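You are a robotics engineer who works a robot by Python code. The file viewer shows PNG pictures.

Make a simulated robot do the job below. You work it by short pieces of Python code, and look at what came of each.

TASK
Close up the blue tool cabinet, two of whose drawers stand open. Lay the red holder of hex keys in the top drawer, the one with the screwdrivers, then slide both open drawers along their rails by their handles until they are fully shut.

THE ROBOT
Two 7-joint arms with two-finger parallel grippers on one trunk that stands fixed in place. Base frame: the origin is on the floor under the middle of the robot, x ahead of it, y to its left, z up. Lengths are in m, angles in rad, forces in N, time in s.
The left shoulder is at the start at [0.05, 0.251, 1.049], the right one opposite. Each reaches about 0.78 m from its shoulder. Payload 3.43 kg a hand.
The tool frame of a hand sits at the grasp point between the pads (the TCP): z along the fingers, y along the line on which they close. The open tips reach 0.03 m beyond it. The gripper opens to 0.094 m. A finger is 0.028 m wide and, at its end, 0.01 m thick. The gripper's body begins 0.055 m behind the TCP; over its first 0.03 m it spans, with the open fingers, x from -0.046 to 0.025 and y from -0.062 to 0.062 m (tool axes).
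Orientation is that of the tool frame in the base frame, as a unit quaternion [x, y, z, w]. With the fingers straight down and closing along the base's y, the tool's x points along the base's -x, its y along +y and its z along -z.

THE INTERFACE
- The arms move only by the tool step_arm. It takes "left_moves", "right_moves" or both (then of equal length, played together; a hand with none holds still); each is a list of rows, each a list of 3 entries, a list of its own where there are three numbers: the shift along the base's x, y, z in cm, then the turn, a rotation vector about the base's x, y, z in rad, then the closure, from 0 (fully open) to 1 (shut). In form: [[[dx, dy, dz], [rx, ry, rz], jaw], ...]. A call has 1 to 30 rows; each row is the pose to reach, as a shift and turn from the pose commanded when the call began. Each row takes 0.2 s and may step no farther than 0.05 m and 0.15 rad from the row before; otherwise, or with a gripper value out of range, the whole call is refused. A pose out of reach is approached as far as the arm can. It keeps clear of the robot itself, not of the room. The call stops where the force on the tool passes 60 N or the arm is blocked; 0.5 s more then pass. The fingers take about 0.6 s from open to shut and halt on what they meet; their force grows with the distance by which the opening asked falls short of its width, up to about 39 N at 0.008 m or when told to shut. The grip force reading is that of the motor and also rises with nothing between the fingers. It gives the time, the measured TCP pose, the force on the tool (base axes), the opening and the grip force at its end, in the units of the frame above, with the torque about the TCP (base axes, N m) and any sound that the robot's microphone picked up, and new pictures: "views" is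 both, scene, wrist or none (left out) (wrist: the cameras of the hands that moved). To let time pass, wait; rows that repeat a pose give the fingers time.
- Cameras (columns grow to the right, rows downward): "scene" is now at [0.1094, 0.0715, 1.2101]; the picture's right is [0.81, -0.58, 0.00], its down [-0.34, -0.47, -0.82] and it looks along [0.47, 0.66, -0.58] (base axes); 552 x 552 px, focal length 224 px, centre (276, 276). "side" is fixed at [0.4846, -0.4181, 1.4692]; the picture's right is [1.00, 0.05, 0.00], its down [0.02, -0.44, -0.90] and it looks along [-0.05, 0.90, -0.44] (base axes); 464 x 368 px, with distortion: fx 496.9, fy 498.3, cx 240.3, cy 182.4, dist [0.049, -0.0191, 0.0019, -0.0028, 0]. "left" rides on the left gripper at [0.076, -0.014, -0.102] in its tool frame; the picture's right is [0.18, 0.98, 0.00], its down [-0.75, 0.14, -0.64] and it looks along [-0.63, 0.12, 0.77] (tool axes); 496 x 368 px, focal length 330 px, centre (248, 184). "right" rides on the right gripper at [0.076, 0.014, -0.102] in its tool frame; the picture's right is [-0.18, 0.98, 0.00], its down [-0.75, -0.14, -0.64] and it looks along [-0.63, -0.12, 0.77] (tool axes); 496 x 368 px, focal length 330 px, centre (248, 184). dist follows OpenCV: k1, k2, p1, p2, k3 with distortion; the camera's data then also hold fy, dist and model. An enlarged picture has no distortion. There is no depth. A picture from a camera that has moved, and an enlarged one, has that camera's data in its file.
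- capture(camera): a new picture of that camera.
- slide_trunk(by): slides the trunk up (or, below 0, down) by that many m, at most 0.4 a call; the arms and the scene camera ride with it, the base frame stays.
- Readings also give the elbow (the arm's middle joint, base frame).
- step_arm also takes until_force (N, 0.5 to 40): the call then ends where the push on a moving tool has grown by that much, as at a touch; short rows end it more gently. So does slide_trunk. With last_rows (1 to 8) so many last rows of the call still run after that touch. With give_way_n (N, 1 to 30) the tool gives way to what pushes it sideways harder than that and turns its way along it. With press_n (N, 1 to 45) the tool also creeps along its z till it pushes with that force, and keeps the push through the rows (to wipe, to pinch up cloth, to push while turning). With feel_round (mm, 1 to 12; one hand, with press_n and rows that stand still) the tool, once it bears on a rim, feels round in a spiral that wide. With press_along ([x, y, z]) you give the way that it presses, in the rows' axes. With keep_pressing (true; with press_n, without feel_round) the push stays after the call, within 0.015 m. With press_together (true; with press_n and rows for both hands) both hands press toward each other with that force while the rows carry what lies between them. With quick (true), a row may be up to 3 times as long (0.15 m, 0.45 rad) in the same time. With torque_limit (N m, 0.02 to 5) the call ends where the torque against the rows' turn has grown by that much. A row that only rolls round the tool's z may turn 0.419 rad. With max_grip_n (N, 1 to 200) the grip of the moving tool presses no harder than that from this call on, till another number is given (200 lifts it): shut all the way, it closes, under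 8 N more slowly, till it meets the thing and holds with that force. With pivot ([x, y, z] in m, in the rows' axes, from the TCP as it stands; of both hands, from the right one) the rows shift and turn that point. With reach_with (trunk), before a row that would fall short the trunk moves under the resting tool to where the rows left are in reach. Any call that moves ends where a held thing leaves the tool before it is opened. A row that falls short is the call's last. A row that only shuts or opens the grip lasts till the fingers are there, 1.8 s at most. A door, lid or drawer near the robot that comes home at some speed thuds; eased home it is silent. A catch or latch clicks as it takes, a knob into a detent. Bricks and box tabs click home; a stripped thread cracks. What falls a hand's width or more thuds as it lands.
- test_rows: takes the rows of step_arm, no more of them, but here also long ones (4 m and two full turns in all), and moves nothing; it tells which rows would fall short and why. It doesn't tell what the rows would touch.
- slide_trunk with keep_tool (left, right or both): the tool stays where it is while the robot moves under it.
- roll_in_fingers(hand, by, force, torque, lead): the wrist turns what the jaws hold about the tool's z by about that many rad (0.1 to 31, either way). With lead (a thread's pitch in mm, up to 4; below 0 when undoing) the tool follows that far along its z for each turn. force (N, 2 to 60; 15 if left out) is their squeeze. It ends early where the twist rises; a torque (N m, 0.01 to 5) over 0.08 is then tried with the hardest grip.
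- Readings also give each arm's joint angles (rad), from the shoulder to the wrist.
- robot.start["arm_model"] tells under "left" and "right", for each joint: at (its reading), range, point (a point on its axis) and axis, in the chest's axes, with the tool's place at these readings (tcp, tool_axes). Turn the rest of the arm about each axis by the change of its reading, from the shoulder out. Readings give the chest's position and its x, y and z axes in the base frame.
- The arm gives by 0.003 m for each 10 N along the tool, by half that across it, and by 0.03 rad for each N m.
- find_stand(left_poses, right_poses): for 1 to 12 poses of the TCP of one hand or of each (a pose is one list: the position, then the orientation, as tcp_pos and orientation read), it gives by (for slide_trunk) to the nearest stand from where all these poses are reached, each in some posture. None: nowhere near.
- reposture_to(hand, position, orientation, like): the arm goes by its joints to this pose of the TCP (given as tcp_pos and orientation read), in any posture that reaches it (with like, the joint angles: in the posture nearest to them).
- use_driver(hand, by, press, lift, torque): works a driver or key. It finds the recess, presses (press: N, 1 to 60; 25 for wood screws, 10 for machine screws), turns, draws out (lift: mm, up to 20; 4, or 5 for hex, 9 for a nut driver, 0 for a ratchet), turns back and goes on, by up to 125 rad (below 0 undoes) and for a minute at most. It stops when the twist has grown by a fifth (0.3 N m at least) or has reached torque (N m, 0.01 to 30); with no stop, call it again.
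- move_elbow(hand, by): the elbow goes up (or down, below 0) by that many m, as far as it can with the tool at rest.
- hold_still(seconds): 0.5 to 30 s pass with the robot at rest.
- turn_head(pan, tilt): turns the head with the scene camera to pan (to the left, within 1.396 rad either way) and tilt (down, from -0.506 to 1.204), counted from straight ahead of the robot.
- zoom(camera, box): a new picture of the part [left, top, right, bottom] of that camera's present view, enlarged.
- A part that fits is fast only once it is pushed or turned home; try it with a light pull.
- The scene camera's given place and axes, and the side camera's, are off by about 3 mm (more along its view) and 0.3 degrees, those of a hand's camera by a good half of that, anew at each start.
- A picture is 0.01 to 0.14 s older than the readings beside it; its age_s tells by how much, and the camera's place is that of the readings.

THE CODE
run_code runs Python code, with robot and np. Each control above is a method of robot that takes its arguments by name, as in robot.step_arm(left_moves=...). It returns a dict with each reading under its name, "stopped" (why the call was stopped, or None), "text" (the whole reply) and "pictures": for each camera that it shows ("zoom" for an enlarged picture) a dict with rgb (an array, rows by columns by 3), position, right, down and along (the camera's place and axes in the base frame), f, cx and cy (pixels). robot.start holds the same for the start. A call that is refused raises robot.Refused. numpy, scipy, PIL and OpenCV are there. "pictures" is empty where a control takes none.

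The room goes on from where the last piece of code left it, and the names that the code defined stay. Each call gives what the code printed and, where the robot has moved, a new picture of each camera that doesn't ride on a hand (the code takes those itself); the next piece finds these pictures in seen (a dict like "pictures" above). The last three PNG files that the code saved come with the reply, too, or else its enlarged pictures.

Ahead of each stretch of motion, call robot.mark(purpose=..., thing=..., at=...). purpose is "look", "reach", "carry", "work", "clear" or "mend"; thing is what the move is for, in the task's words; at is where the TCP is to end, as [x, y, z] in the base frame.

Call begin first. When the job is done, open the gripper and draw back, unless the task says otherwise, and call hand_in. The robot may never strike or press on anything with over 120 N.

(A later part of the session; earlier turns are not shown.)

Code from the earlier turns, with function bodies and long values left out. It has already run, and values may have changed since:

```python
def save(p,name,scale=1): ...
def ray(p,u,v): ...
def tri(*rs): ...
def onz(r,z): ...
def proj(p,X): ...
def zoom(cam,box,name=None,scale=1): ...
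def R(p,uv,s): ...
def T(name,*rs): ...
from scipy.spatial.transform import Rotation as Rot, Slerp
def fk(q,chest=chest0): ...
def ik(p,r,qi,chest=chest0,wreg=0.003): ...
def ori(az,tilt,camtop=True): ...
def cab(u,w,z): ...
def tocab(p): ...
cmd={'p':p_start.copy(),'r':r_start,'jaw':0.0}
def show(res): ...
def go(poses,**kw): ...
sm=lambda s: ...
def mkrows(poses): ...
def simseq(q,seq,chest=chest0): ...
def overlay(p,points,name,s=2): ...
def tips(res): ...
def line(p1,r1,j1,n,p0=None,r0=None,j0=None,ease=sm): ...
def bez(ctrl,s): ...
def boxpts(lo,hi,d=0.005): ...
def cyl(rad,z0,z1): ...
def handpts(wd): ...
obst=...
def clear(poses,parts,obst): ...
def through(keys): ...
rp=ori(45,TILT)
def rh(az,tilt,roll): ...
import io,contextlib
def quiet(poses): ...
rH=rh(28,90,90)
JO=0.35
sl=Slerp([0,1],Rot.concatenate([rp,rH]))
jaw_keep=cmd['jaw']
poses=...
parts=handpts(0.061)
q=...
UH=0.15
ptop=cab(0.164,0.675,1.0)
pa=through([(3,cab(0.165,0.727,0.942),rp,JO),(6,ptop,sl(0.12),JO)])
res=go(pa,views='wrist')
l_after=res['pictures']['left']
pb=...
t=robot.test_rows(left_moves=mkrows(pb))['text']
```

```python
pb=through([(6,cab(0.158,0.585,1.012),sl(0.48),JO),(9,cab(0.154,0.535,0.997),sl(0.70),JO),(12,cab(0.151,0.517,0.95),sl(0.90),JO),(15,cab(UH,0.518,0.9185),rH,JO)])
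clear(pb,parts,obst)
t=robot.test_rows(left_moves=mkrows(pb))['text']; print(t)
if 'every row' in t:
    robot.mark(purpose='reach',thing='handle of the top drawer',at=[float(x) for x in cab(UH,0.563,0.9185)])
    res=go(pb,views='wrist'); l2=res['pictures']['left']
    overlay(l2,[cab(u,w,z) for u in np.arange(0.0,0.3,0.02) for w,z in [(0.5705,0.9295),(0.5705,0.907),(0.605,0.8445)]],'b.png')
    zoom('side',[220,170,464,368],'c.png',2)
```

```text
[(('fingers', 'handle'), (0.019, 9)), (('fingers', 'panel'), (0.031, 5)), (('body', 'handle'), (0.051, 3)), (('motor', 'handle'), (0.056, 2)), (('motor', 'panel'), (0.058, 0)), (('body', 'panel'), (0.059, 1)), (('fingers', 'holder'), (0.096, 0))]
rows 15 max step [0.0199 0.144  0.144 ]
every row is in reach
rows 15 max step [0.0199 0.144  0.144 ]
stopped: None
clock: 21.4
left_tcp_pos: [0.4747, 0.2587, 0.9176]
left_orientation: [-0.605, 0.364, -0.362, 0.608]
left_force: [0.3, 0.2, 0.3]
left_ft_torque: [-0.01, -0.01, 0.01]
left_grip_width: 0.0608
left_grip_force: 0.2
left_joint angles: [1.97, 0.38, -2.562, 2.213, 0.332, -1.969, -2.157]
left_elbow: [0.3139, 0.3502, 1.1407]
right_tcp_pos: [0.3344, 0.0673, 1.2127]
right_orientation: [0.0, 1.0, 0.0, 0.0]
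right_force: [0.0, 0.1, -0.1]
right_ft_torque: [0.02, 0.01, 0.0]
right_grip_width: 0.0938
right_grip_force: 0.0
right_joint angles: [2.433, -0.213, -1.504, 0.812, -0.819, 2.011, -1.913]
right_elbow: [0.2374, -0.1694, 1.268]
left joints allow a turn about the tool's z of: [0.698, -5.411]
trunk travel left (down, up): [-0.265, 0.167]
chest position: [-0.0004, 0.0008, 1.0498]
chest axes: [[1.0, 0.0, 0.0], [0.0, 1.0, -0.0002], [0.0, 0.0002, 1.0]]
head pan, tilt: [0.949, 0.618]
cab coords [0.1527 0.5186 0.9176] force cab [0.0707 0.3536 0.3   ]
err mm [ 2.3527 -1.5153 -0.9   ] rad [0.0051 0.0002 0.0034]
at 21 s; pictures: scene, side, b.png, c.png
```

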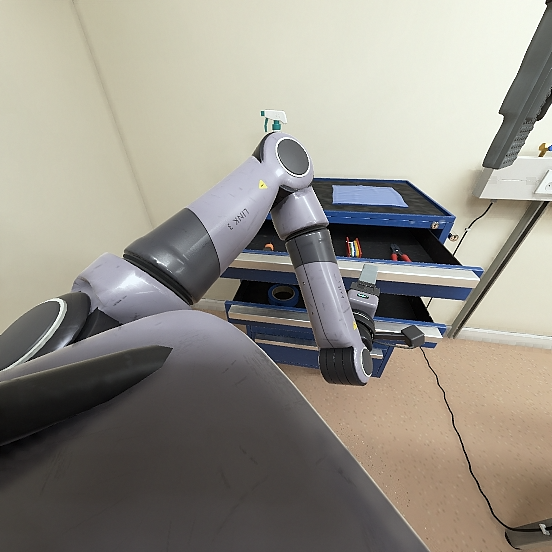

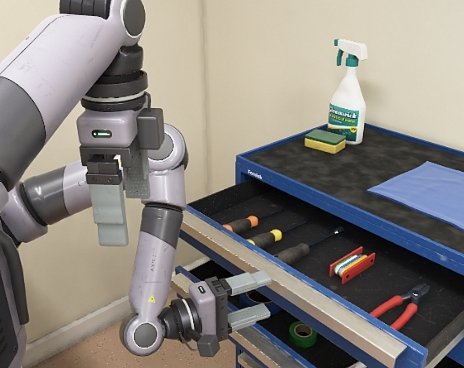

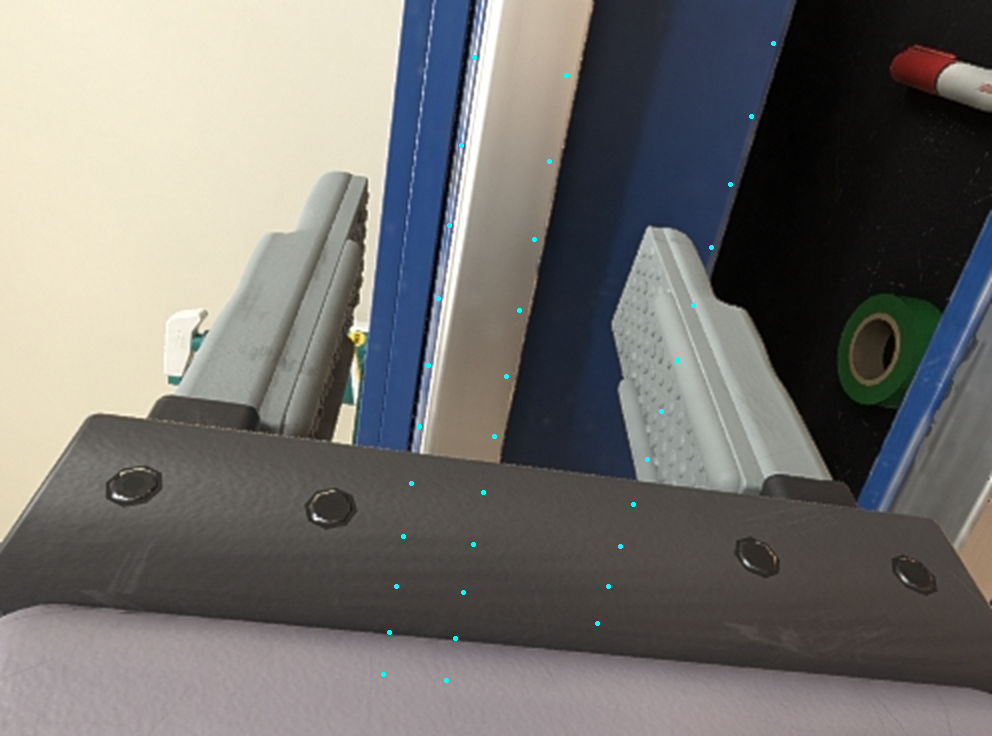

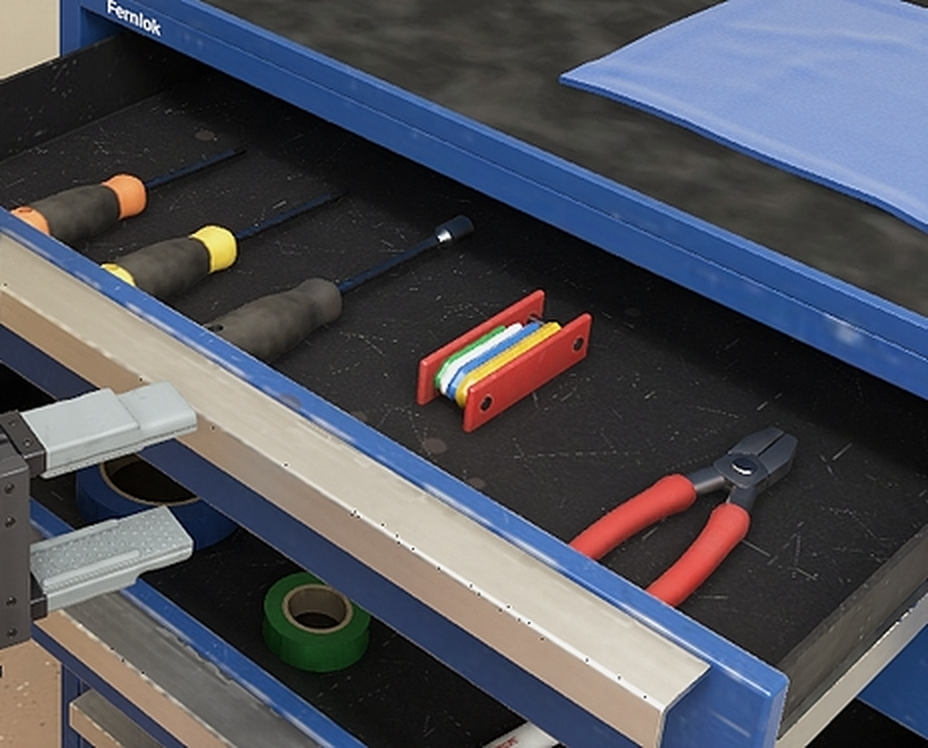

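```python
ZH=0.9165
ph=cab(UH,0.563,ZH)
robot.mark(purpose='reach',thing='handle of the top drawer',at=[float(x) for x in ph])
res=go(line(ph,rH,0.45,5))
if res['stopped'] is None and np.linalg.norm(res['left_force'])<4:
    res=go([(ph,rH,1.0)],views='wrist',max_grip_n=30)
    save(res['pictures']['left'],'a.png',2)
zoom('side',[190,240,340,360],'c.png',2);
```

```text
rows 5 max step [0.0133 0.     0.    ]
stopped: None
clock: 22.8
left_tcp_pos: [0.5045, 0.2918, 0.917]
left_orientation: [-0.606, 0.365, -0.362, 0.608]
left_force: [1.2, 0.8, 0.2]
left_ft_torque: [0.01, 0.0, 0.01]
left_grip_width: 0.0516
left_grip_force: 0.1
left_joint angles: [1.941, 0.543, -2.543, 2.128, 0.169, -1.841, -2.29]
left_elbow: [0.2974, 0.3942, 1.1278]
right_tcp_pos: [0.3343, 0.0672, 1.2128]
right_orientation: [0.0, 1.0, 0.0, 0.0]
right_force: [-0.7, 1.1, -0.9]
right_ft_torque: [-0.01, 0.0, 0.02]
right_grip_width: 0.0938
right_grip_force: 0.0
right_joint angles: [2.431, -0.211, -1.504, 0.815, -0.819, 2.009, -1.911]
right_elbow: [0.236, -0.1708, 1.2668]
left joints allow a turn about the tool's z of: [0.698, -6.283]
trunk travel left (down, up): [-0.265, 0.167]
chest position: [0.0008, -0.0004, 1.0489]
chest axes: [[1.0, 0.0, -0.0001], [0.0, 1.0, 0.0], [0.0001, 0.0, 1.0]]
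head pan, tilt: [0.949, 0.618]
cab coords [0.1504 0.5631 0.917 ] force cab [0.2828 1.4142 0.2   ]
err mm [ 0.3329 -0.2351  0.5   ] rad [0.0046 0.0022 0.003 ]
rows 1 max step [0. 0. 0.]
stopped: None
clock: 24.9
left_tcp_pos: [0.5043, 0.2919, 0.915]
left_orientation: [-0.607, 0.364, -0.363, 0.607]
left_force: [-0.2, -1.5, -0.3]
left_mean force: [0.0, -0.14, 0.11]
left_ft_torque: [0.02, -0.16, 0.0]
left_grip_width: 0.024
left_grip_force: 27.7
left_joint angles: [1.941, 0.543, -2.543, 2.128, 0.168, -1.841, -2.285]
left_elbow: [0.2974, 0.3942, 1.1278]
right_tcp_pos: [0.3347, 0.0673, 1.2127]
right_orientation: [0.0, 1.0, 0.0, 0.0]
right_force: [0.1, -0.3, -0.1]
right_mean force: [-0.08, 0.08, 0.22]
right_ft_torque: [-0.01, 0.0, -0.02]
right_grip_width: 0.0938
right_grip_force: 0.2
right_joint angles: [2.431, -0.211, -1.504, 0.815, -0.819, 2.009, -1.911]
right_elbow: [0.236, -0.1708, 1.2668]
left joints allow a turn about the tool's z of: [0.698, -6.283]
trunk travel left (down, up): [-0.265, 0.167]
chest position: [0.001, -0.0003, 1.0488]
chest axes: [[1.0, 0.0, -0.0004], [0.0, 1.0, -0.0002], [0.0004, 0.0002, 1.0]]
head pan, tilt: [0.949, 0.618]
cab coords [0.1502 0.563  0.915 ] force cab [ 0.9192 -1.2021 -0.3   ]
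err mm [ 0.1329 -0.1351 -1.5   ] rad [0.0007 0.0012 0.003 ]
at 25 s; pictures: scene, side, a.png, c.png
```

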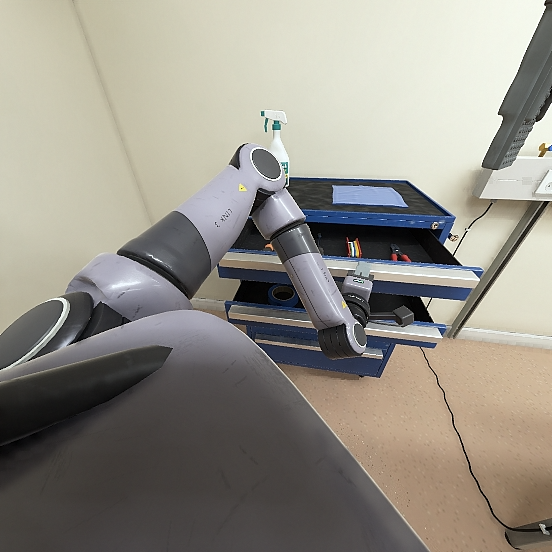

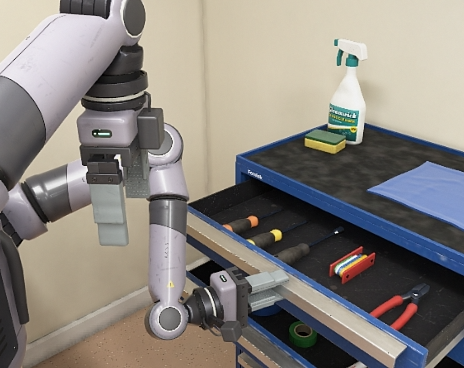

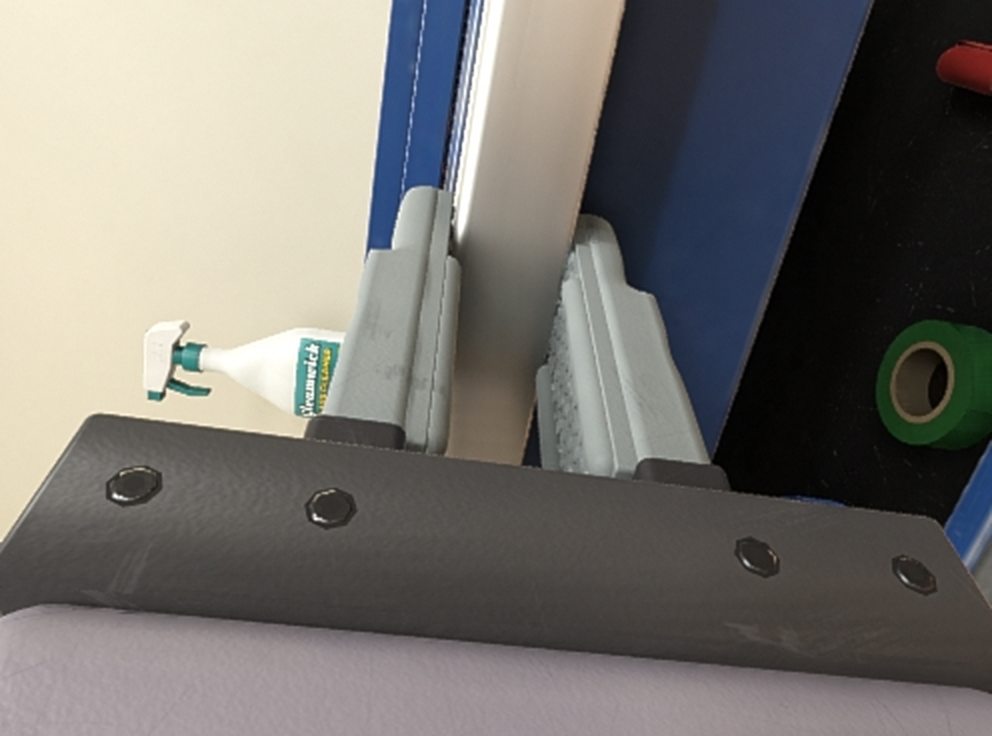

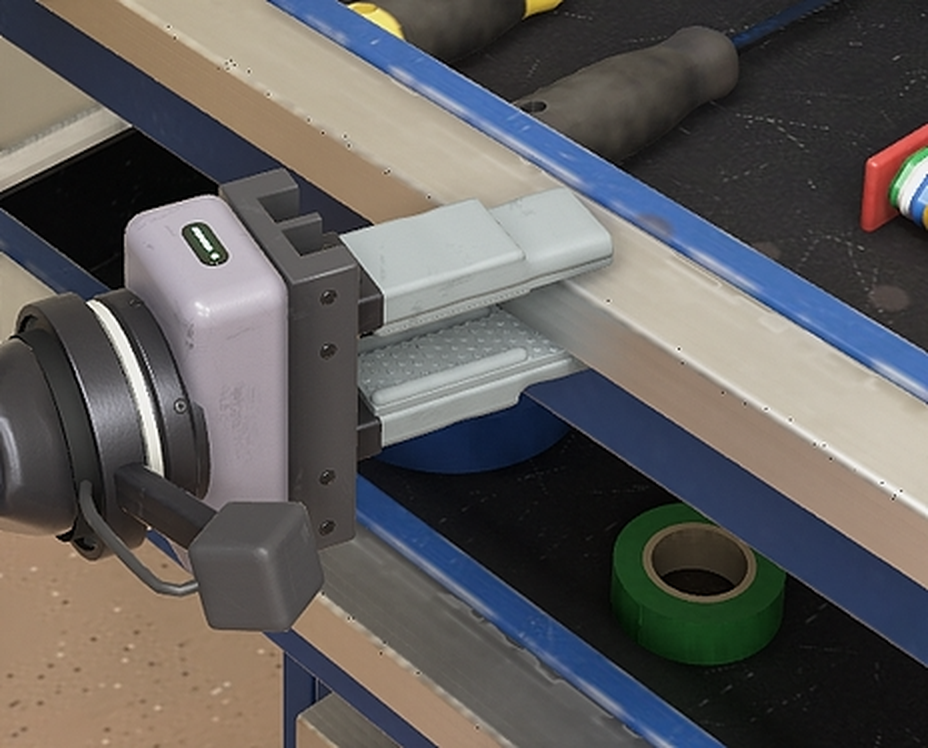

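```python
robot.mark(purpose='work',thing='handle of the top drawer',at=[float(x) for x in cab(UH,0.78,0.916)])
res=go(line(cab(UH,0.745,0.916),rH,1.0,14),views='wrist')
save(res['pictures']['left'],'a.png',2)
zoom('side',[220,140,400,284],'c.png',2);
```

```text
rows 14 max step [0.0194 0.     0.    ]
stopped: None
clock: 28.2
left_tcp_pos: [0.6316, 0.4204, 0.9156]
left_orientation: [-0.606, 0.364, -0.363, 0.606]
left_force: [-3.5, -3.7, 0.0]
left_ft_torque: [-0.01, 0.02, 0.0]
left_grip_width: 0.024
left_grip_force: 26.9
left_joint angles: [1.719, 0.85, -2.246, 1.571, -0.122, -1.211, -2.538]
left_elbow: [0.2562, 0.4645, 1.0679]
right_tcp_pos: [0.3347, 0.0671, 1.2127]
right_orientation: [0.0, 1.0, 0.001, 0.0]
right_force: [0.4, 0.3, 0.0]
right_ft_torque: [0.01, 0.02, 0.0]
right_grip_width: 0.0938
right_grip_force: 0.0
right_joint angles: [2.431, -0.211, -1.504, 0.817, -0.819, 2.009, -1.911]
right_elbow: [0.236, -0.1708, 1.2668]
left joints allow a turn about the tool's z of: [0.524, -6.283]
trunk travel left (down, up): [-0.265, 0.167]
chest position: [0.001, -0.0004, 1.049]
chest axes: [[1.0, 0.0, -0.0003], [0.0, 1.0, 0.0], [0.0003, 0.0, 1.0]]
head pan, tilt: [0.949, 0.618]
cab coords [0.1493 0.7439 0.9156] force cab [ 0.1414 -5.0912  0.    ]
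err mm [-1.2606 -0.3285 -0.4   ] rad [0.0007 0.0012 0.0015]
at 28 s; pictures: scene, side, a.png, c.png
```

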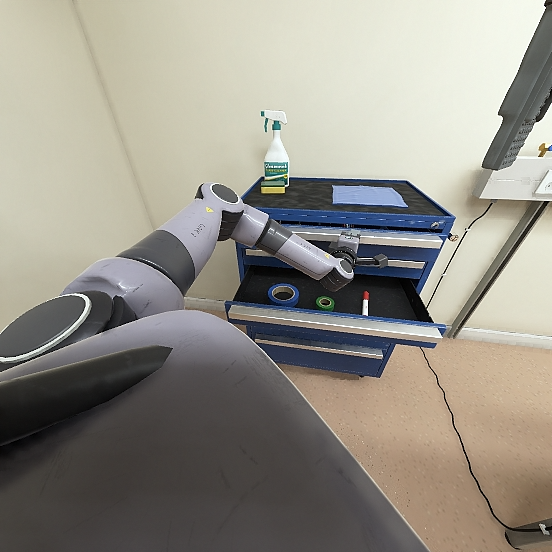

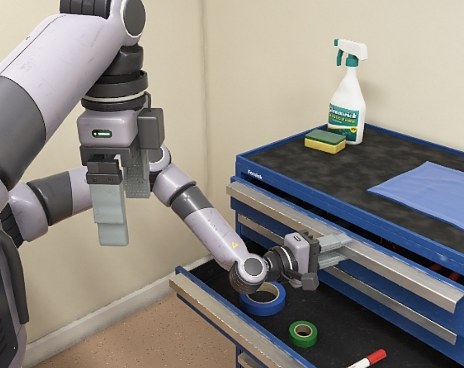

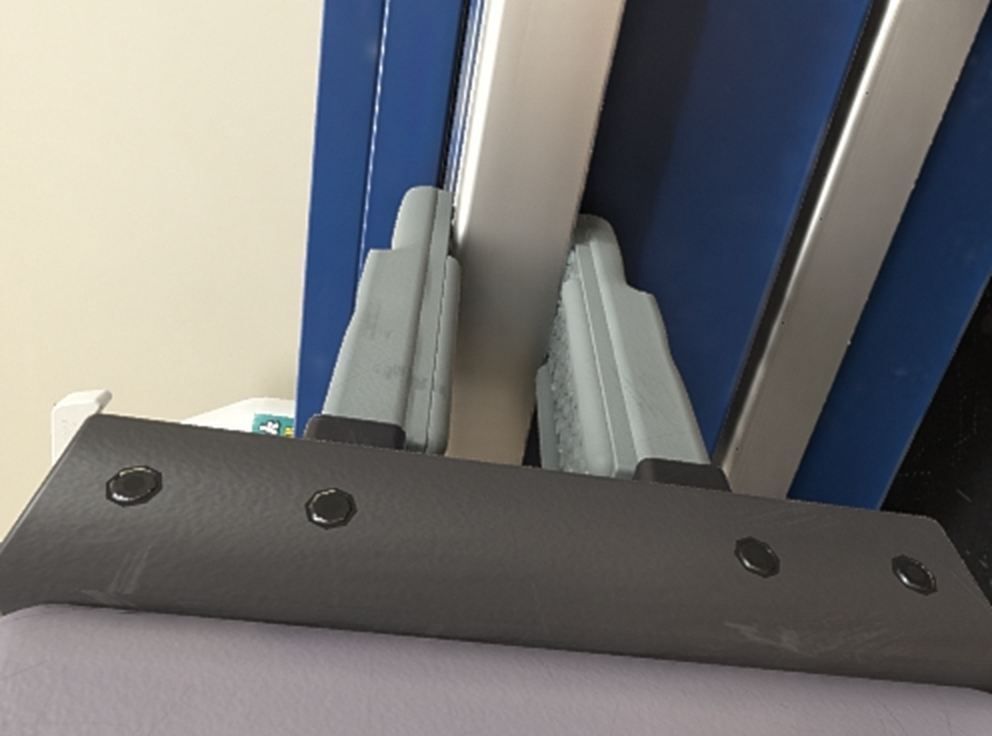

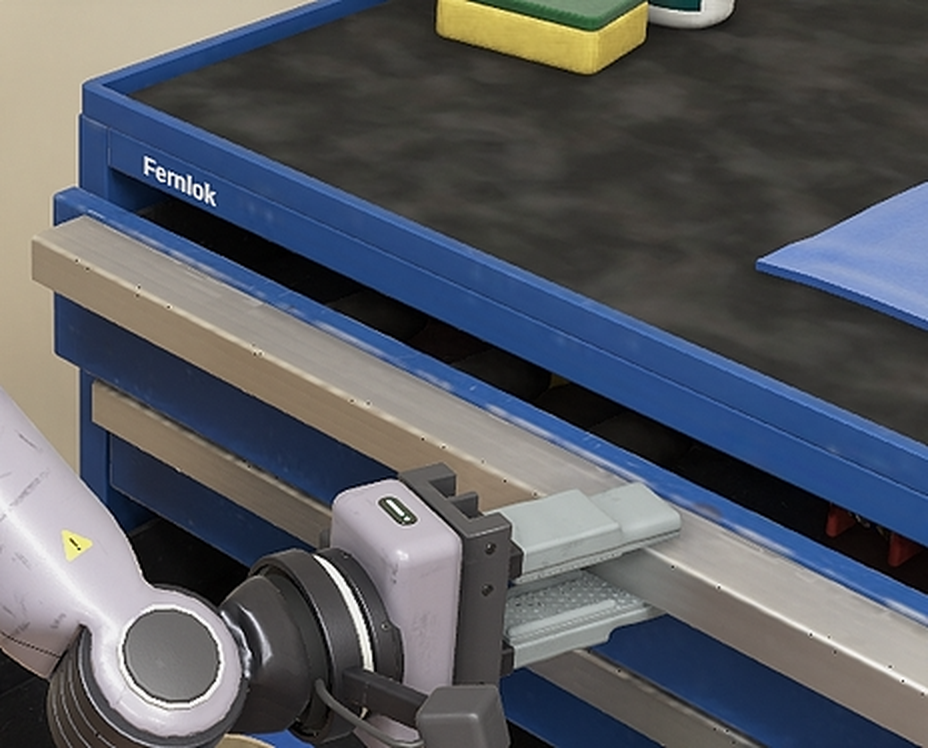

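```python
robot.mark(purpose='work',thing='handle of the top drawer',at=[float(x) for x in cab(UH,0.78,0.916)])
res=go([(cab(UH,w,0.916),rH,1.0) for w in np.arange(0.749,0.7905,0.004)],views='wrist',until_force=18)
save(res['pictures']['left'],'a.png',2)
zoom('side',[220,140,400,284],'c.png',2);
zoom('scene',[385,195,475,285],'b.png',1.6);
```

```text
rows 11 max step [0.004 0.    0.   ]
stopped: None
clock: 30.7
left_tcp_pos: [0.6604, 0.449, 0.916]
left_orientation: [-0.606, 0.364, -0.363, 0.606]
left_force: [-12.3, -7.4, -0.8]
left_ft_torque: [0.05, 0.01, 0.12]
left_grip_width: 0.024
left_grip_force: 27.4
left_joint angles: [1.689, 0.82, -2.236, 1.395, -0.131, -1.073, -2.506]
left_elbow: [0.2648, 0.4589, 1.0603]
right_tcp_pos: [0.334, 0.0661, 1.2125]
right_orientation: [0.0, 1.0, 0.001, 0.0]
right_force: [1.2, 0.3, -0.1]
right_ft_torque: [0.03, -0.02, -0.03]
right_grip_width: 0.0938
right_grip_force: 0.1
right_joint angles: [2.431, -0.211, -1.504, 0.817, -0.819, 2.009, -1.911]
right_elbow: [0.236, -0.1708, 1.2668]
left joints allow a turn about the tool's z of: [0.698, -6.283]
trunk travel left (down, up): [-0.265, 0.167]
chest position: [-0.0001, -0.0009, 1.0496]
chest axes: [[1.0, 0.0, 0.0008], [0.0, 1.0, 0.0005], [-0.0008, -0.0005, 1.0]]
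head pan, tilt: [0.949, 0.618]
heard: click
cab coords [0.1495 0.7845 0.916 ] force cab [ -3.4648 -13.93    -0.8   ]
err mm [-3.5733 -2.8412  0.    ] rad [0.0007 0.0012 0.0015]
at 31 s; pictures: scene, side, a.png, c.png, b.png
```

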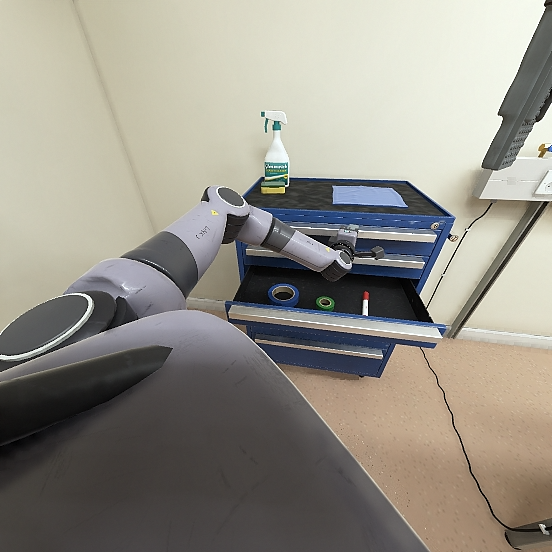

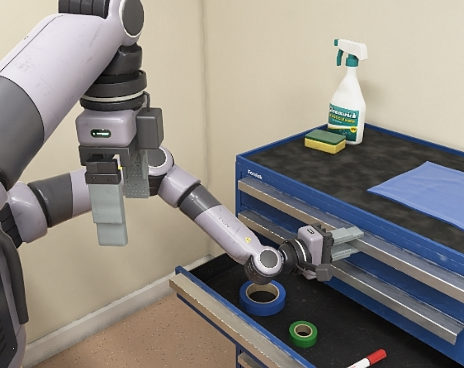

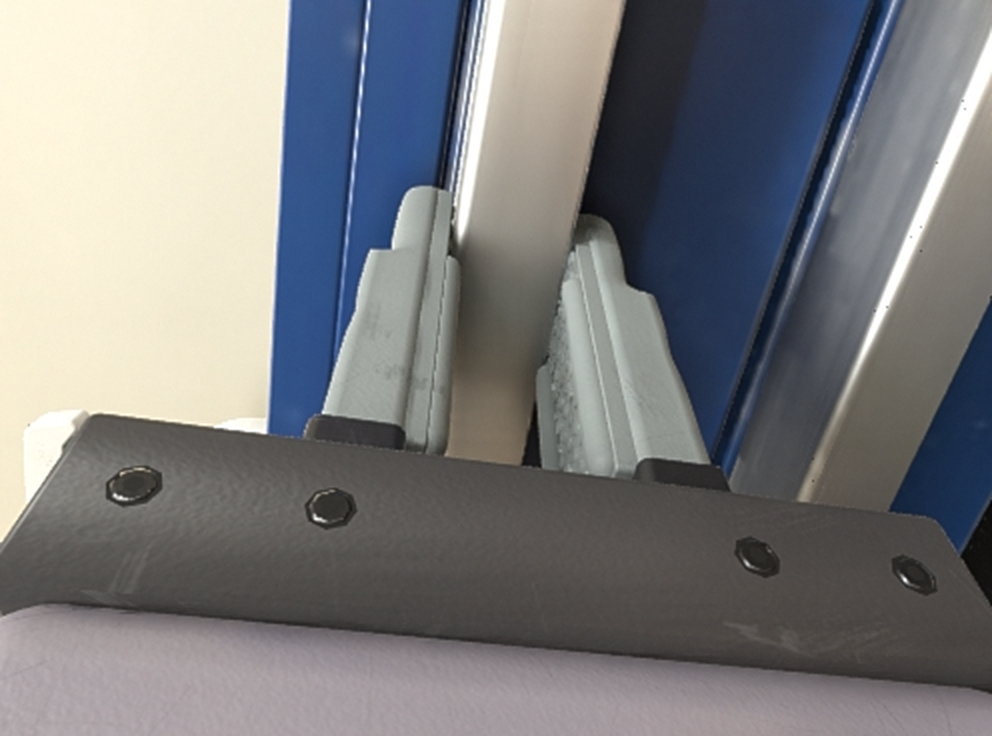

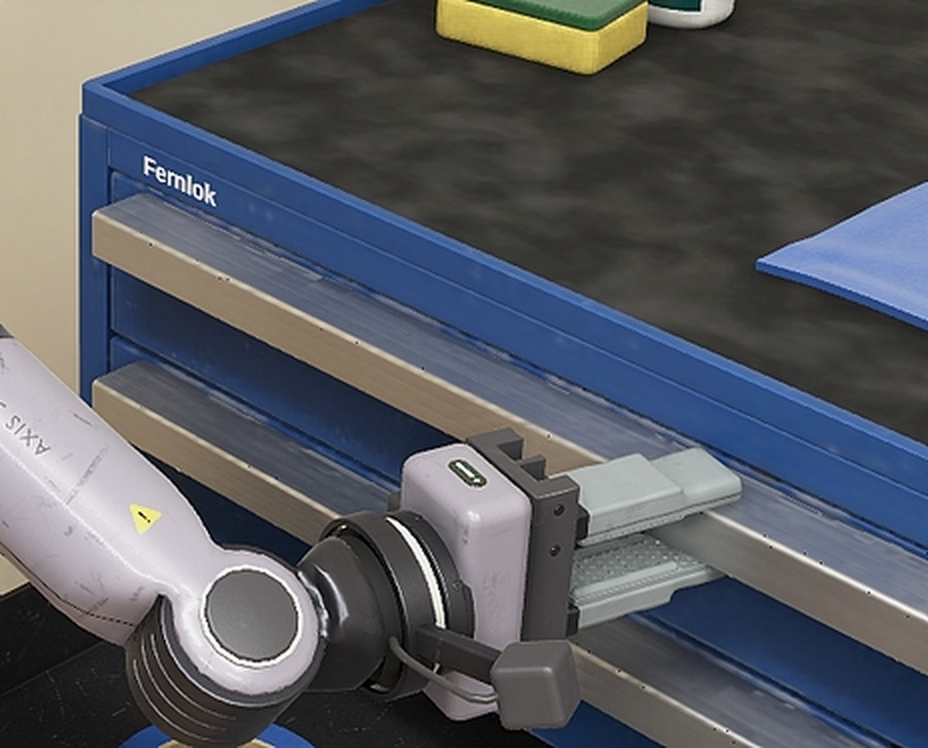

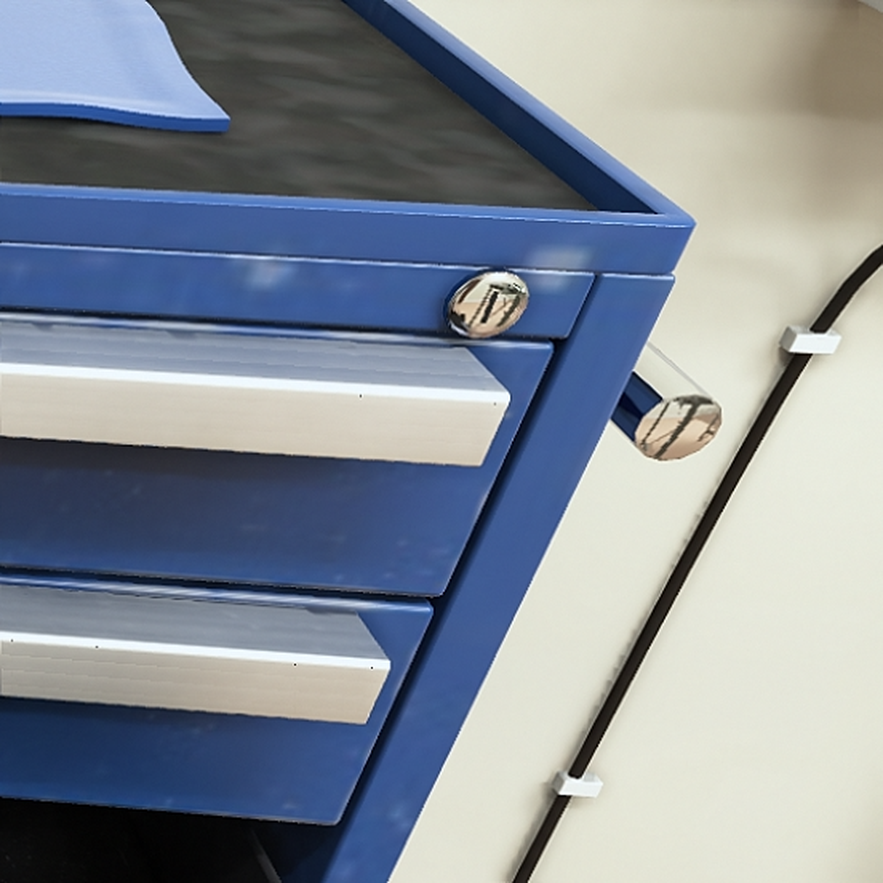

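```python
JO=0.42; Z2=0.7302
obst2={'cab':([-0.24,0.821,0.1],[0.44,1.3,0.971]),'h1':([-0.19,0.791,0.905],[0.39,0.83,0.929]),'h2':([-0.19,0.791,0.811],[0.39,0.83,0.836]),
 'drawer':([-0.215,0.604,0.655],[0.415,0.83,0.747]),'handle':([-0.19,0.569,0.718],[0.39,0.606,0.743])}
keep=dict(cmd)
prel=cab(UH,0.785,0.916); pback=cab(UH,0.735,0.913)
cmd.update(p=prel,jaw=JO)
pc=through([(3,cab(UH,0.74,0.914),rH,JO),(8,cab(UH,0.605,0.865),rH,JO),(12,cab(UH,0.526,0.803),rH,JO),(17,cab(UH,0.52,Z2),rH,JO)])
cmd.update(keep)
parts=handpts(0.054); clear(pc,parts,obst2)
print(robot.test_rows(left_moves=mkrows([(prel,rH,1),(prel,rH,JO)]+pc))['text'])
print(robot.test_rows(left_moves=mkrows(pc+[(cab(UH,0.563,Z2),rH,JO),(cab(UH,0.792,Z2),rH,JO),(cab(UH,0.66,0.78),rH,0)]))['text'])
q=np.array(res['left_joint angles'])
for i,(p,r,j) in enumerate(pc+[(cab(UH,w,Z2),rH,1) for w in (0.55,0.6,0.65,0.7,0.75,0.79)]):
    q,e=ik(p,r,q)
    if i%2==0: print(i,tocab(p),q.round(2),round(e,4),tocab(fk(q)[2][3]).round(2),tocab(fk(q)[2][5]).round(2))
```

```text
[(('fingers', 'cab'), (0.011, 0)), (('fingers', 'handle'), (0.012, 12)), (('fingers', 'h1'), (0.013, 1)), (('fingers', 'h2'), (0.038, 1)), (('fingers', 'drawer'), (0.047, 10)), (('motor', 'h1'), (0.052, 0)), (('body', 'h1'), (0.053, 0))]
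rows 19 max step [0.0321 0.     0.    ]
every row is in reach
rows 20 max step [0.229 0.    0.   ]
every row is in reach
0 [0.15   0.7775 0.9157] [ 1.7   0.83 -2.24  1.43 -0.13 -1.1  -2.51] 0.0 [-0.14  0.51  1.06] [0.09 0.6  0.92]
2 [0.15  0.74  0.914] [ 1.71  0.85 -2.24  1.59 -0.13 -1.23 -2.54] 0.0 [-0.15  0.51  1.07] [0.09 0.56 0.91]
4 [0.15   0.6898 0.9017] [ 1.69  0.85 -2.24  1.76 -0.14 -1.41 -2.55] 0.0 [-0.15  0.51  1.06] [0.09 0.51 0.9 ]
6 [0.15   0.6305 0.8777] [ 1.62  0.8  -2.25  1.89 -0.16 -1.62 -2.52] 0.0 [-0.13  0.51  1.05] [0.09 0.45 0.88]
8 [0.15   0.5803 0.8513] [ 1.53  0.72 -2.25  1.96 -0.18 -1.8  -2.49] 0.0 [-0.11  0.51  1.03] [0.09 0.4  0.85]
10 [0.15   0.5354 0.8189] [ 1.41  0.61 -2.25  1.97 -0.2  -1.96 -2.45] 0.0 [-0.08  0.5   1.  ] [0.09 0.35 0.82]
12 [0.15   0.5239 0.7858] [ 1.32  0.55 -2.26  1.89 -0.22 -1.98 -2.41] 0.0 [-0.07  0.49  0.97] [0.09 0.34 0.79]
14 [0.15   0.521  0.7486] [ 1.23  0.5  -2.27  1.77 -0.24 -1.96 -2.35] 0.0 [-0.06  0.48  0.95] [0.09 0.34 0.75]
16 [0.15   0.52   0.7302] [ 1.19  0.48 -2.27  1.7  -0.25 -1.95 -2.32] 0.0 [-0.06  0.48  0.93] [0.09 0.34 0.73]
18 [0.15   0.6    0.7302] [ 1.25  0.56 -2.29  1.55 -0.25 -1.7  -2.27] 0.0 [-0.07  0.49  0.95] [0.09 0.42 0.73]
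20 [0.15   0.7    0.7302] [ 1.27  0.59 -2.29  1.24 -0.26 -1.37 -2.2 ] 0.0 [-0.08  0.49  0.96] [0.09 0.52 0.73]
22 [0.15   0.79   0.7302] [ 1.2   0.49 -2.29  0.76 -0.27 -1.01 -2.07] 0.0 [-0.06  0.48  0.94] [0.09 0.61 0.73]
at 31 s; pictures: scene, side
```

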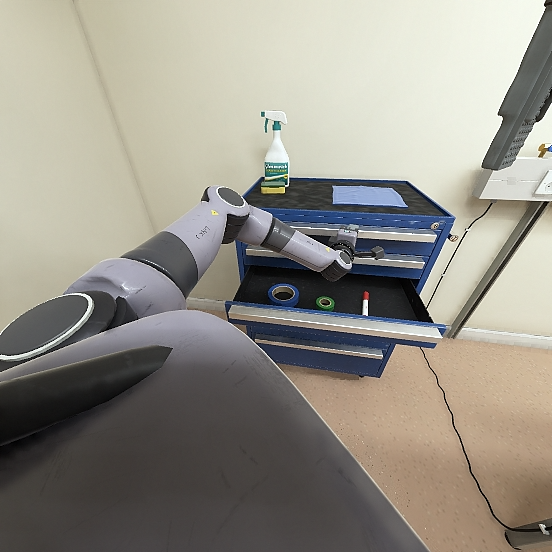

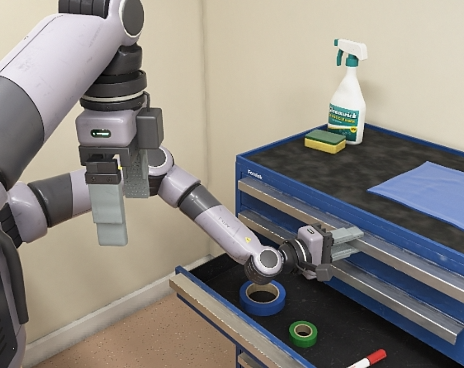

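```python
robot.mark(purpose='clear',thing='handle of the top drawer',at=[float(x) for x in prel])
res=go([(prel,rH,1),(prel,rH,JO)])
assert res['left_grip_width']>0.05
pc=through([(3,cab(UH,0.74,0.914),rH,JO),(8,cab(UH,0.6,0.868),rH,JO),(12,cab(UH,0.521,0.81),rH,JO),(17,cab(UH,0.518,Z2),rH,JO)])
clear(pc,parts,obst2)
t=robot.test_rows(left_moves=mkrows(pc))['text']; print(t)
if 'every row' in t:
    robot.mark(purpose='reach',thing='handle of the lower open drawer',at=[float(x) for x in cab(UH,0.563,Z2)])
    res=go(pc,views='wrist'); l3=res['pictures']['left']
    overlay(l3,[cab(u,w,z) for u in np.arange(0.0,0.3,0.02) for w,z in [(0.5705,Z2+0.012),(0.5705,Z2-0.012)]],'b.png')
    zoom('side',[150,248,300,368],'c.png',2)
```

```text
rows 2 max step [0.004 0.    0.   ]
stopped: None
clock: 32.3
left_tcp_pos: [0.6625, 0.4487, 0.9147]
left_orientation: [-0.607, 0.364, -0.363, 0.607]
left_force: [0.5, 0.3, -0.1]
left_ft_torque: [0.01, -0.04, -0.01]
left_grip_width: 0.0548
left_grip_force: 0.1
left_joint angles: [1.686, 0.817, -2.234, 1.386, -0.133, -1.07, -2.505]
left_elbow: [0.2629, 0.458, 1.0629]
right_tcp_pos: [0.3347, 0.0667, 1.2127]
right_orientation: [0.0, 1.0, 0.001, 0.0]
right_force: [-0.3, -0.5, -0.7]
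right_ft_torque: [0.01, -0.03, 0.02]
right_grip_width: 0.0938
right_grip_force: 0.0
right_joint angles: [2.431, -0.211, -1.504, 0.817, -0.819, 2.009, -1.911]
right_elbow: [0.236, -0.1708, 1.2668]
left joints allow a turn about the tool's z of: [0.698, -6.283]
trunk travel left (down, up): [-0.265, 0.167]
chest position: [-0.0001, 0.0006, 1.05]
chest axes: [[1.0, 0.0, 0.0], [0.0, 1.0, 0.0], [0.0, 0.0, 1.0]]
head pan, tilt: [0.949, 0.618]
cab coords [0.1512 0.7857 0.9147] force cab [ 0.1414  0.5657 -0.1   ]
err mm [ 1.3552 -0.3128 -1.3   ] rad [0.0007 0.0012 0.003 ]
[(('fingers', 'cab'), (0.011, 0)), (('fingers', 'h1'), (0.013, 1)), (('fingers', 'handle'), (0.017, 13)), (('fingers', 'h2'), (0.038, 1)), (('fingers', 'drawer'), (0.051, 12)), (('motor', 'h1'), (0.052, 0)), (('body', 'h1'), (0.053, 0))]
rows 17 max step [0.0331 0.     0.    ]
every row is in reach
rows 17 max step [0.0331 0.     0.    ]
stopped: None
clock: 36.6
left_tcp_pos: [0.4711, 0.2598, 0.7313]
left_orientation: [-0.606, 0.364, -0.363, 0.606]
left_force: [-0.1, 0.1, 0.3]
left_ft_torque: [0.01, -0.02, -0.01]
left_grip_width: 0.0548
left_grip_force: 0.0
left_joint angles: [1.07, 0.55, -2.108, 1.705, -0.4, -1.911, -2.447]
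left_elbow: [0.2781, 0.3936, 0.9146]
right_tcp_pos: [0.3347, 0.0667, 1.2128]
right_orientation: [0.0, 1.0, 0.001, 0.0]
right_force: [-0.1, -0.3, 0.4]
right_ft_torque: [0.01, 0.01, -0.02]
right_grip_width: 0.0938
right_grip_force: 0.1
right_joint angles: [2.429, -0.209, -1.504, 0.819, -0.819, 2.007, -1.909]
right_elbow: [0.2385, -0.1699, 1.2689]
left joints allow a turn about the tool's z of: [0.873, -5.934]
trunk travel left (down, up): [-0.265, 0.167]
chest position: [-0.0001, 0.0006, 1.0505]
chest axes: [[1.0, 0.0, 0.0], [0.0, 1.0, 0.0], [0.0, 0.0, 1.0]]
head pan, tilt: [0.949, 0.618]
cab coords [0.1494 0.5168 0.7313] force cab [-0.1414 -0.      0.3   ]
err mm [-1.2473 -0.4153  1.1   ] rad [0.0007 0.0012 0.0015]
at 37 s; pictures: scene, side, b.png, c.png
```

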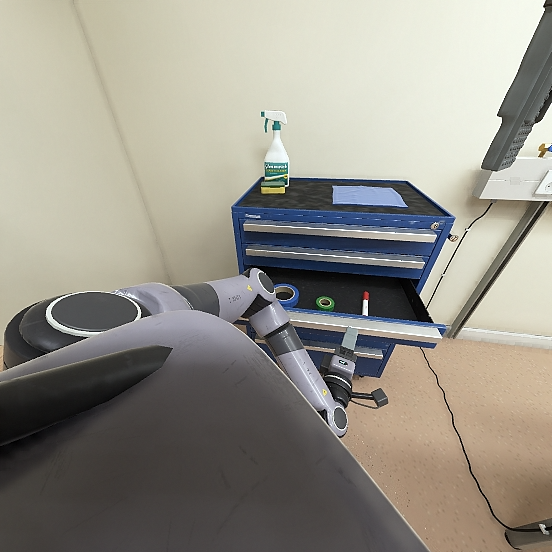

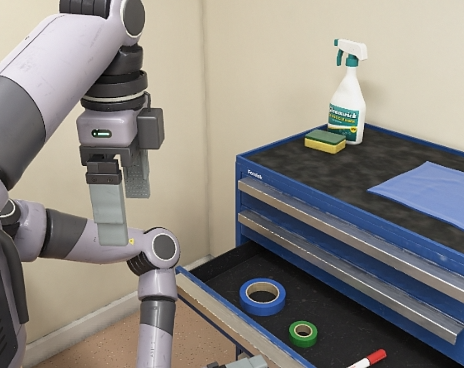

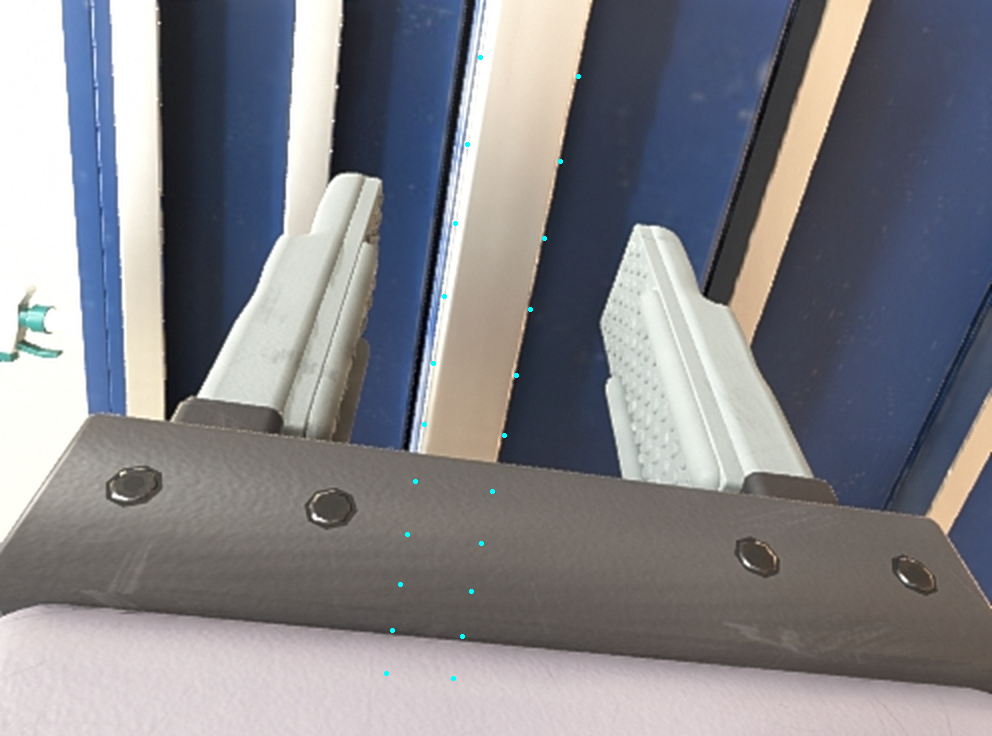

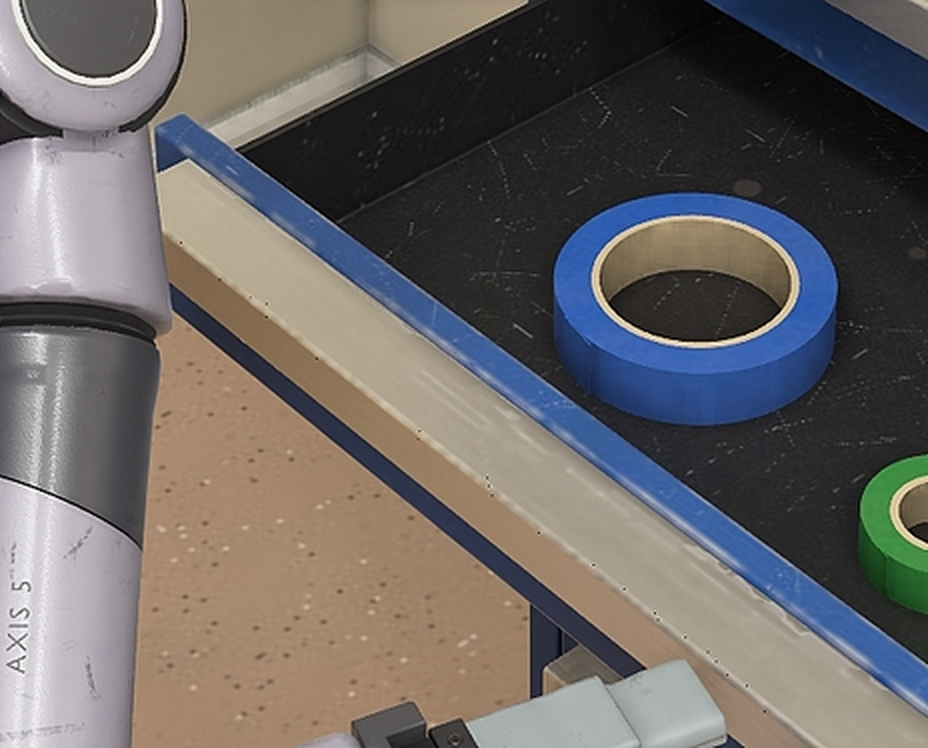

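```python
Z2=0.7305
ph=cab(UH,0.563,Z2)
robot.mark(purpose='reach',thing='handle of the lower open drawer',at=[float(x) for x in ph])
res=go(line(ph,rH,0.5,5))
assert res['stopped'] is None and np.linalg.norm(res['left_force'])<4
res=go([(ph,rH,1.0)],views='wrist',max_grip_n=30)
save(res['pictures']['left'],'a.png',2)
assert 0.02<res['left_grip_width']<0.03 and np.linalg.norm(res['left_force'])<8
robot.mark(purpose='work',thing='handle of the lower open drawer',at=[float(x) for x in cab(UH,0.785,Z2)])
res=go(line(cab(UH,0.757,Z2-0.0003),rH,1.0,15),views='wrist')
save(res['pictures']['left'],'b.png',2)
```

```text
rows 5 max step [0.0133 0.     0.    ]
stopped: None
clock: 38.1
left_tcp_pos: [0.5028, 0.2919, 0.7305]
left_orientation: [-0.607, 0.364, -0.363, 0.607]
left_force: [-0.8, 0.6, 0.0]
left_ft_torque: [-0.01, -0.03, 0.04]
left_grip_width: 0.0468
left_grip_force: 0.1
left_joint angles: [1.101, 0.599, -2.101, 1.625, -0.391, -1.775, -2.416]
left_elbow: [0.2716, 0.4047, 0.9238]
right_tcp_pos: [0.3347, 0.0667, 1.2128]
right_orientation: [0.0, 1.0, 0.001, 0.0]
right_force: [-0.1, 0.5, 0.3]
right_ft_torque: [0.03, 0.03, -0.03]
right_grip_width: 0.0938
right_grip_force: 0.0
right_joint angles: [2.431, -0.209, -1.504, 0.819, -0.819, 2.007, -1.909]
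right_elbow: [0.2385, -0.1699, 1.2689]
left joints allow a turn about the tool's z of: [0.873, -5.934]
trunk travel left (down, up): [-0.265, 0.167]
chest position: [-0.0001, 0.0006, 1.0505]
chest axes: [[1.0, 0.0, 0.0], [0.0, 1.0, 0.0], [0.0, 0.0, 1.0]]
head pan, tilt: [0.949, 0.618]
cab coords [0.1491 0.5619 0.7305] force cab [-0.9899 -0.1414  0.    ]
err mm [-1.3671 -0.1351  0.    ] rad [0.0007 0.0012 0.003 ]
rows 1 max step [0 0 0]
stopped: None
clock: 39.6
left_tcp_pos: [0.5039, 0.2903, 0.7289]
left_orientation: [0.607, -0.365, 0.363, -0.606]
left_force: [0.1, -0.7, -0.6]
left_mean force: [0.11, -0.17, -0.02]
left_ft_torque: [0.0, -0.08, -0.01]
left_grip_width: 0.0239
left_grip_force: 27.3
left_joint angles: [1.101, 0.599, -2.101, 1.623, -0.389, -1.773, -2.416]
left_elbow: [0.2716, 0.4047, 0.9238]
right_tcp_pos: [0.3349, 0.0669, 1.2128]
right_orientation: [0.0, 1.0, 0.0, 0.0]
right_force: [1.1, -0.1, 0.3]
right_mean force: [0.0, -0.08, 0.09]
right_ft_torque: [-0.02, 0.02, -0.02]
right_grip_width: 0.0938
right_grip_force: 0.1
right_joint angles: [2.431, -0.209, -1.504, 0.819, -0.819, 2.007, -1.909]
right_elbow: [0.2385, -0.1699, 1.2689]
left joints allow a turn about the tool's z of: [0.873, -5.934]
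trunk travel left (down, up): [-0.265, 0.167]
chest position: [0.0001, 0.0007, 1.0505]
chest axes: [[1.0, 0.0, -0.0003], [0.0, 1.0, -0.0001], [0.0003, 0.0001, 1.0]]
head pan, tilt: [0.949, 0.618]
cab coords [0.151  0.5616 0.7289] force cab [ 0.5657 -0.4243 -0.6   ]
err mm [-0.2671 -1.7351 -1.6   ] rad [0.0002 0.0032 0.001 ]
rows 15 max step [0.0194 0.     0.    ]
stopped: None
clock: 42.9
left_tcp_pos: [0.6409, 0.4287, 0.7299]
left_orientation: [-0.605, 0.364, -0.365, 0.607]
left_force: [-3.1, -2.3, -1.9]
left_ft_torque: [0.1, -0.13, -0.02]
left_grip_width: 0.0239
left_grip_force: 27.6
left_joint angles: [1.141, 0.593, -2.063, 0.963, -0.403, -1.127, -2.222]
left_elbow: [0.2804, 0.4024, 0.9314]
right_tcp_pos: [0.3353, 0.0658, 1.211]
right_orientation: [0.0, 1.0, 0.0, 0.0]
right_force: [-0.4, 0.6, -0.1]
right_ft_torque: [-0.01, 0.01, 0.03]
right_grip_width: 0.0938
right_grip_force: 0.0
right_joint angles: [2.431, -0.209, -1.504, 0.819, -0.819, 2.007, -1.909]
right_elbow: [0.2385, -0.1699, 1.2689]
left joints allow a turn about the tool's z of: [0.873, -5.585]
trunk travel left (down, up): [-0.265, 0.167]
chest position: [0.0004, 0.0009, 1.0505]
chest axes: [[1.0, 0.0, -0.0006], [0.0, 1.0, -0.0004], [0.0006, 0.0004, 1.0]]
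head pan, tilt: [0.949, 0.618]
cab coords [0.15   0.7563 0.7299] force cab [-0.5657 -3.8184 -1.9   ]
err mm [-0.4459 -0.5138 -0.3   ] rad [ 0.0017 -0.0027 -0.0009]
at 43 s; pictures: scene, side, a.png, b.png
```

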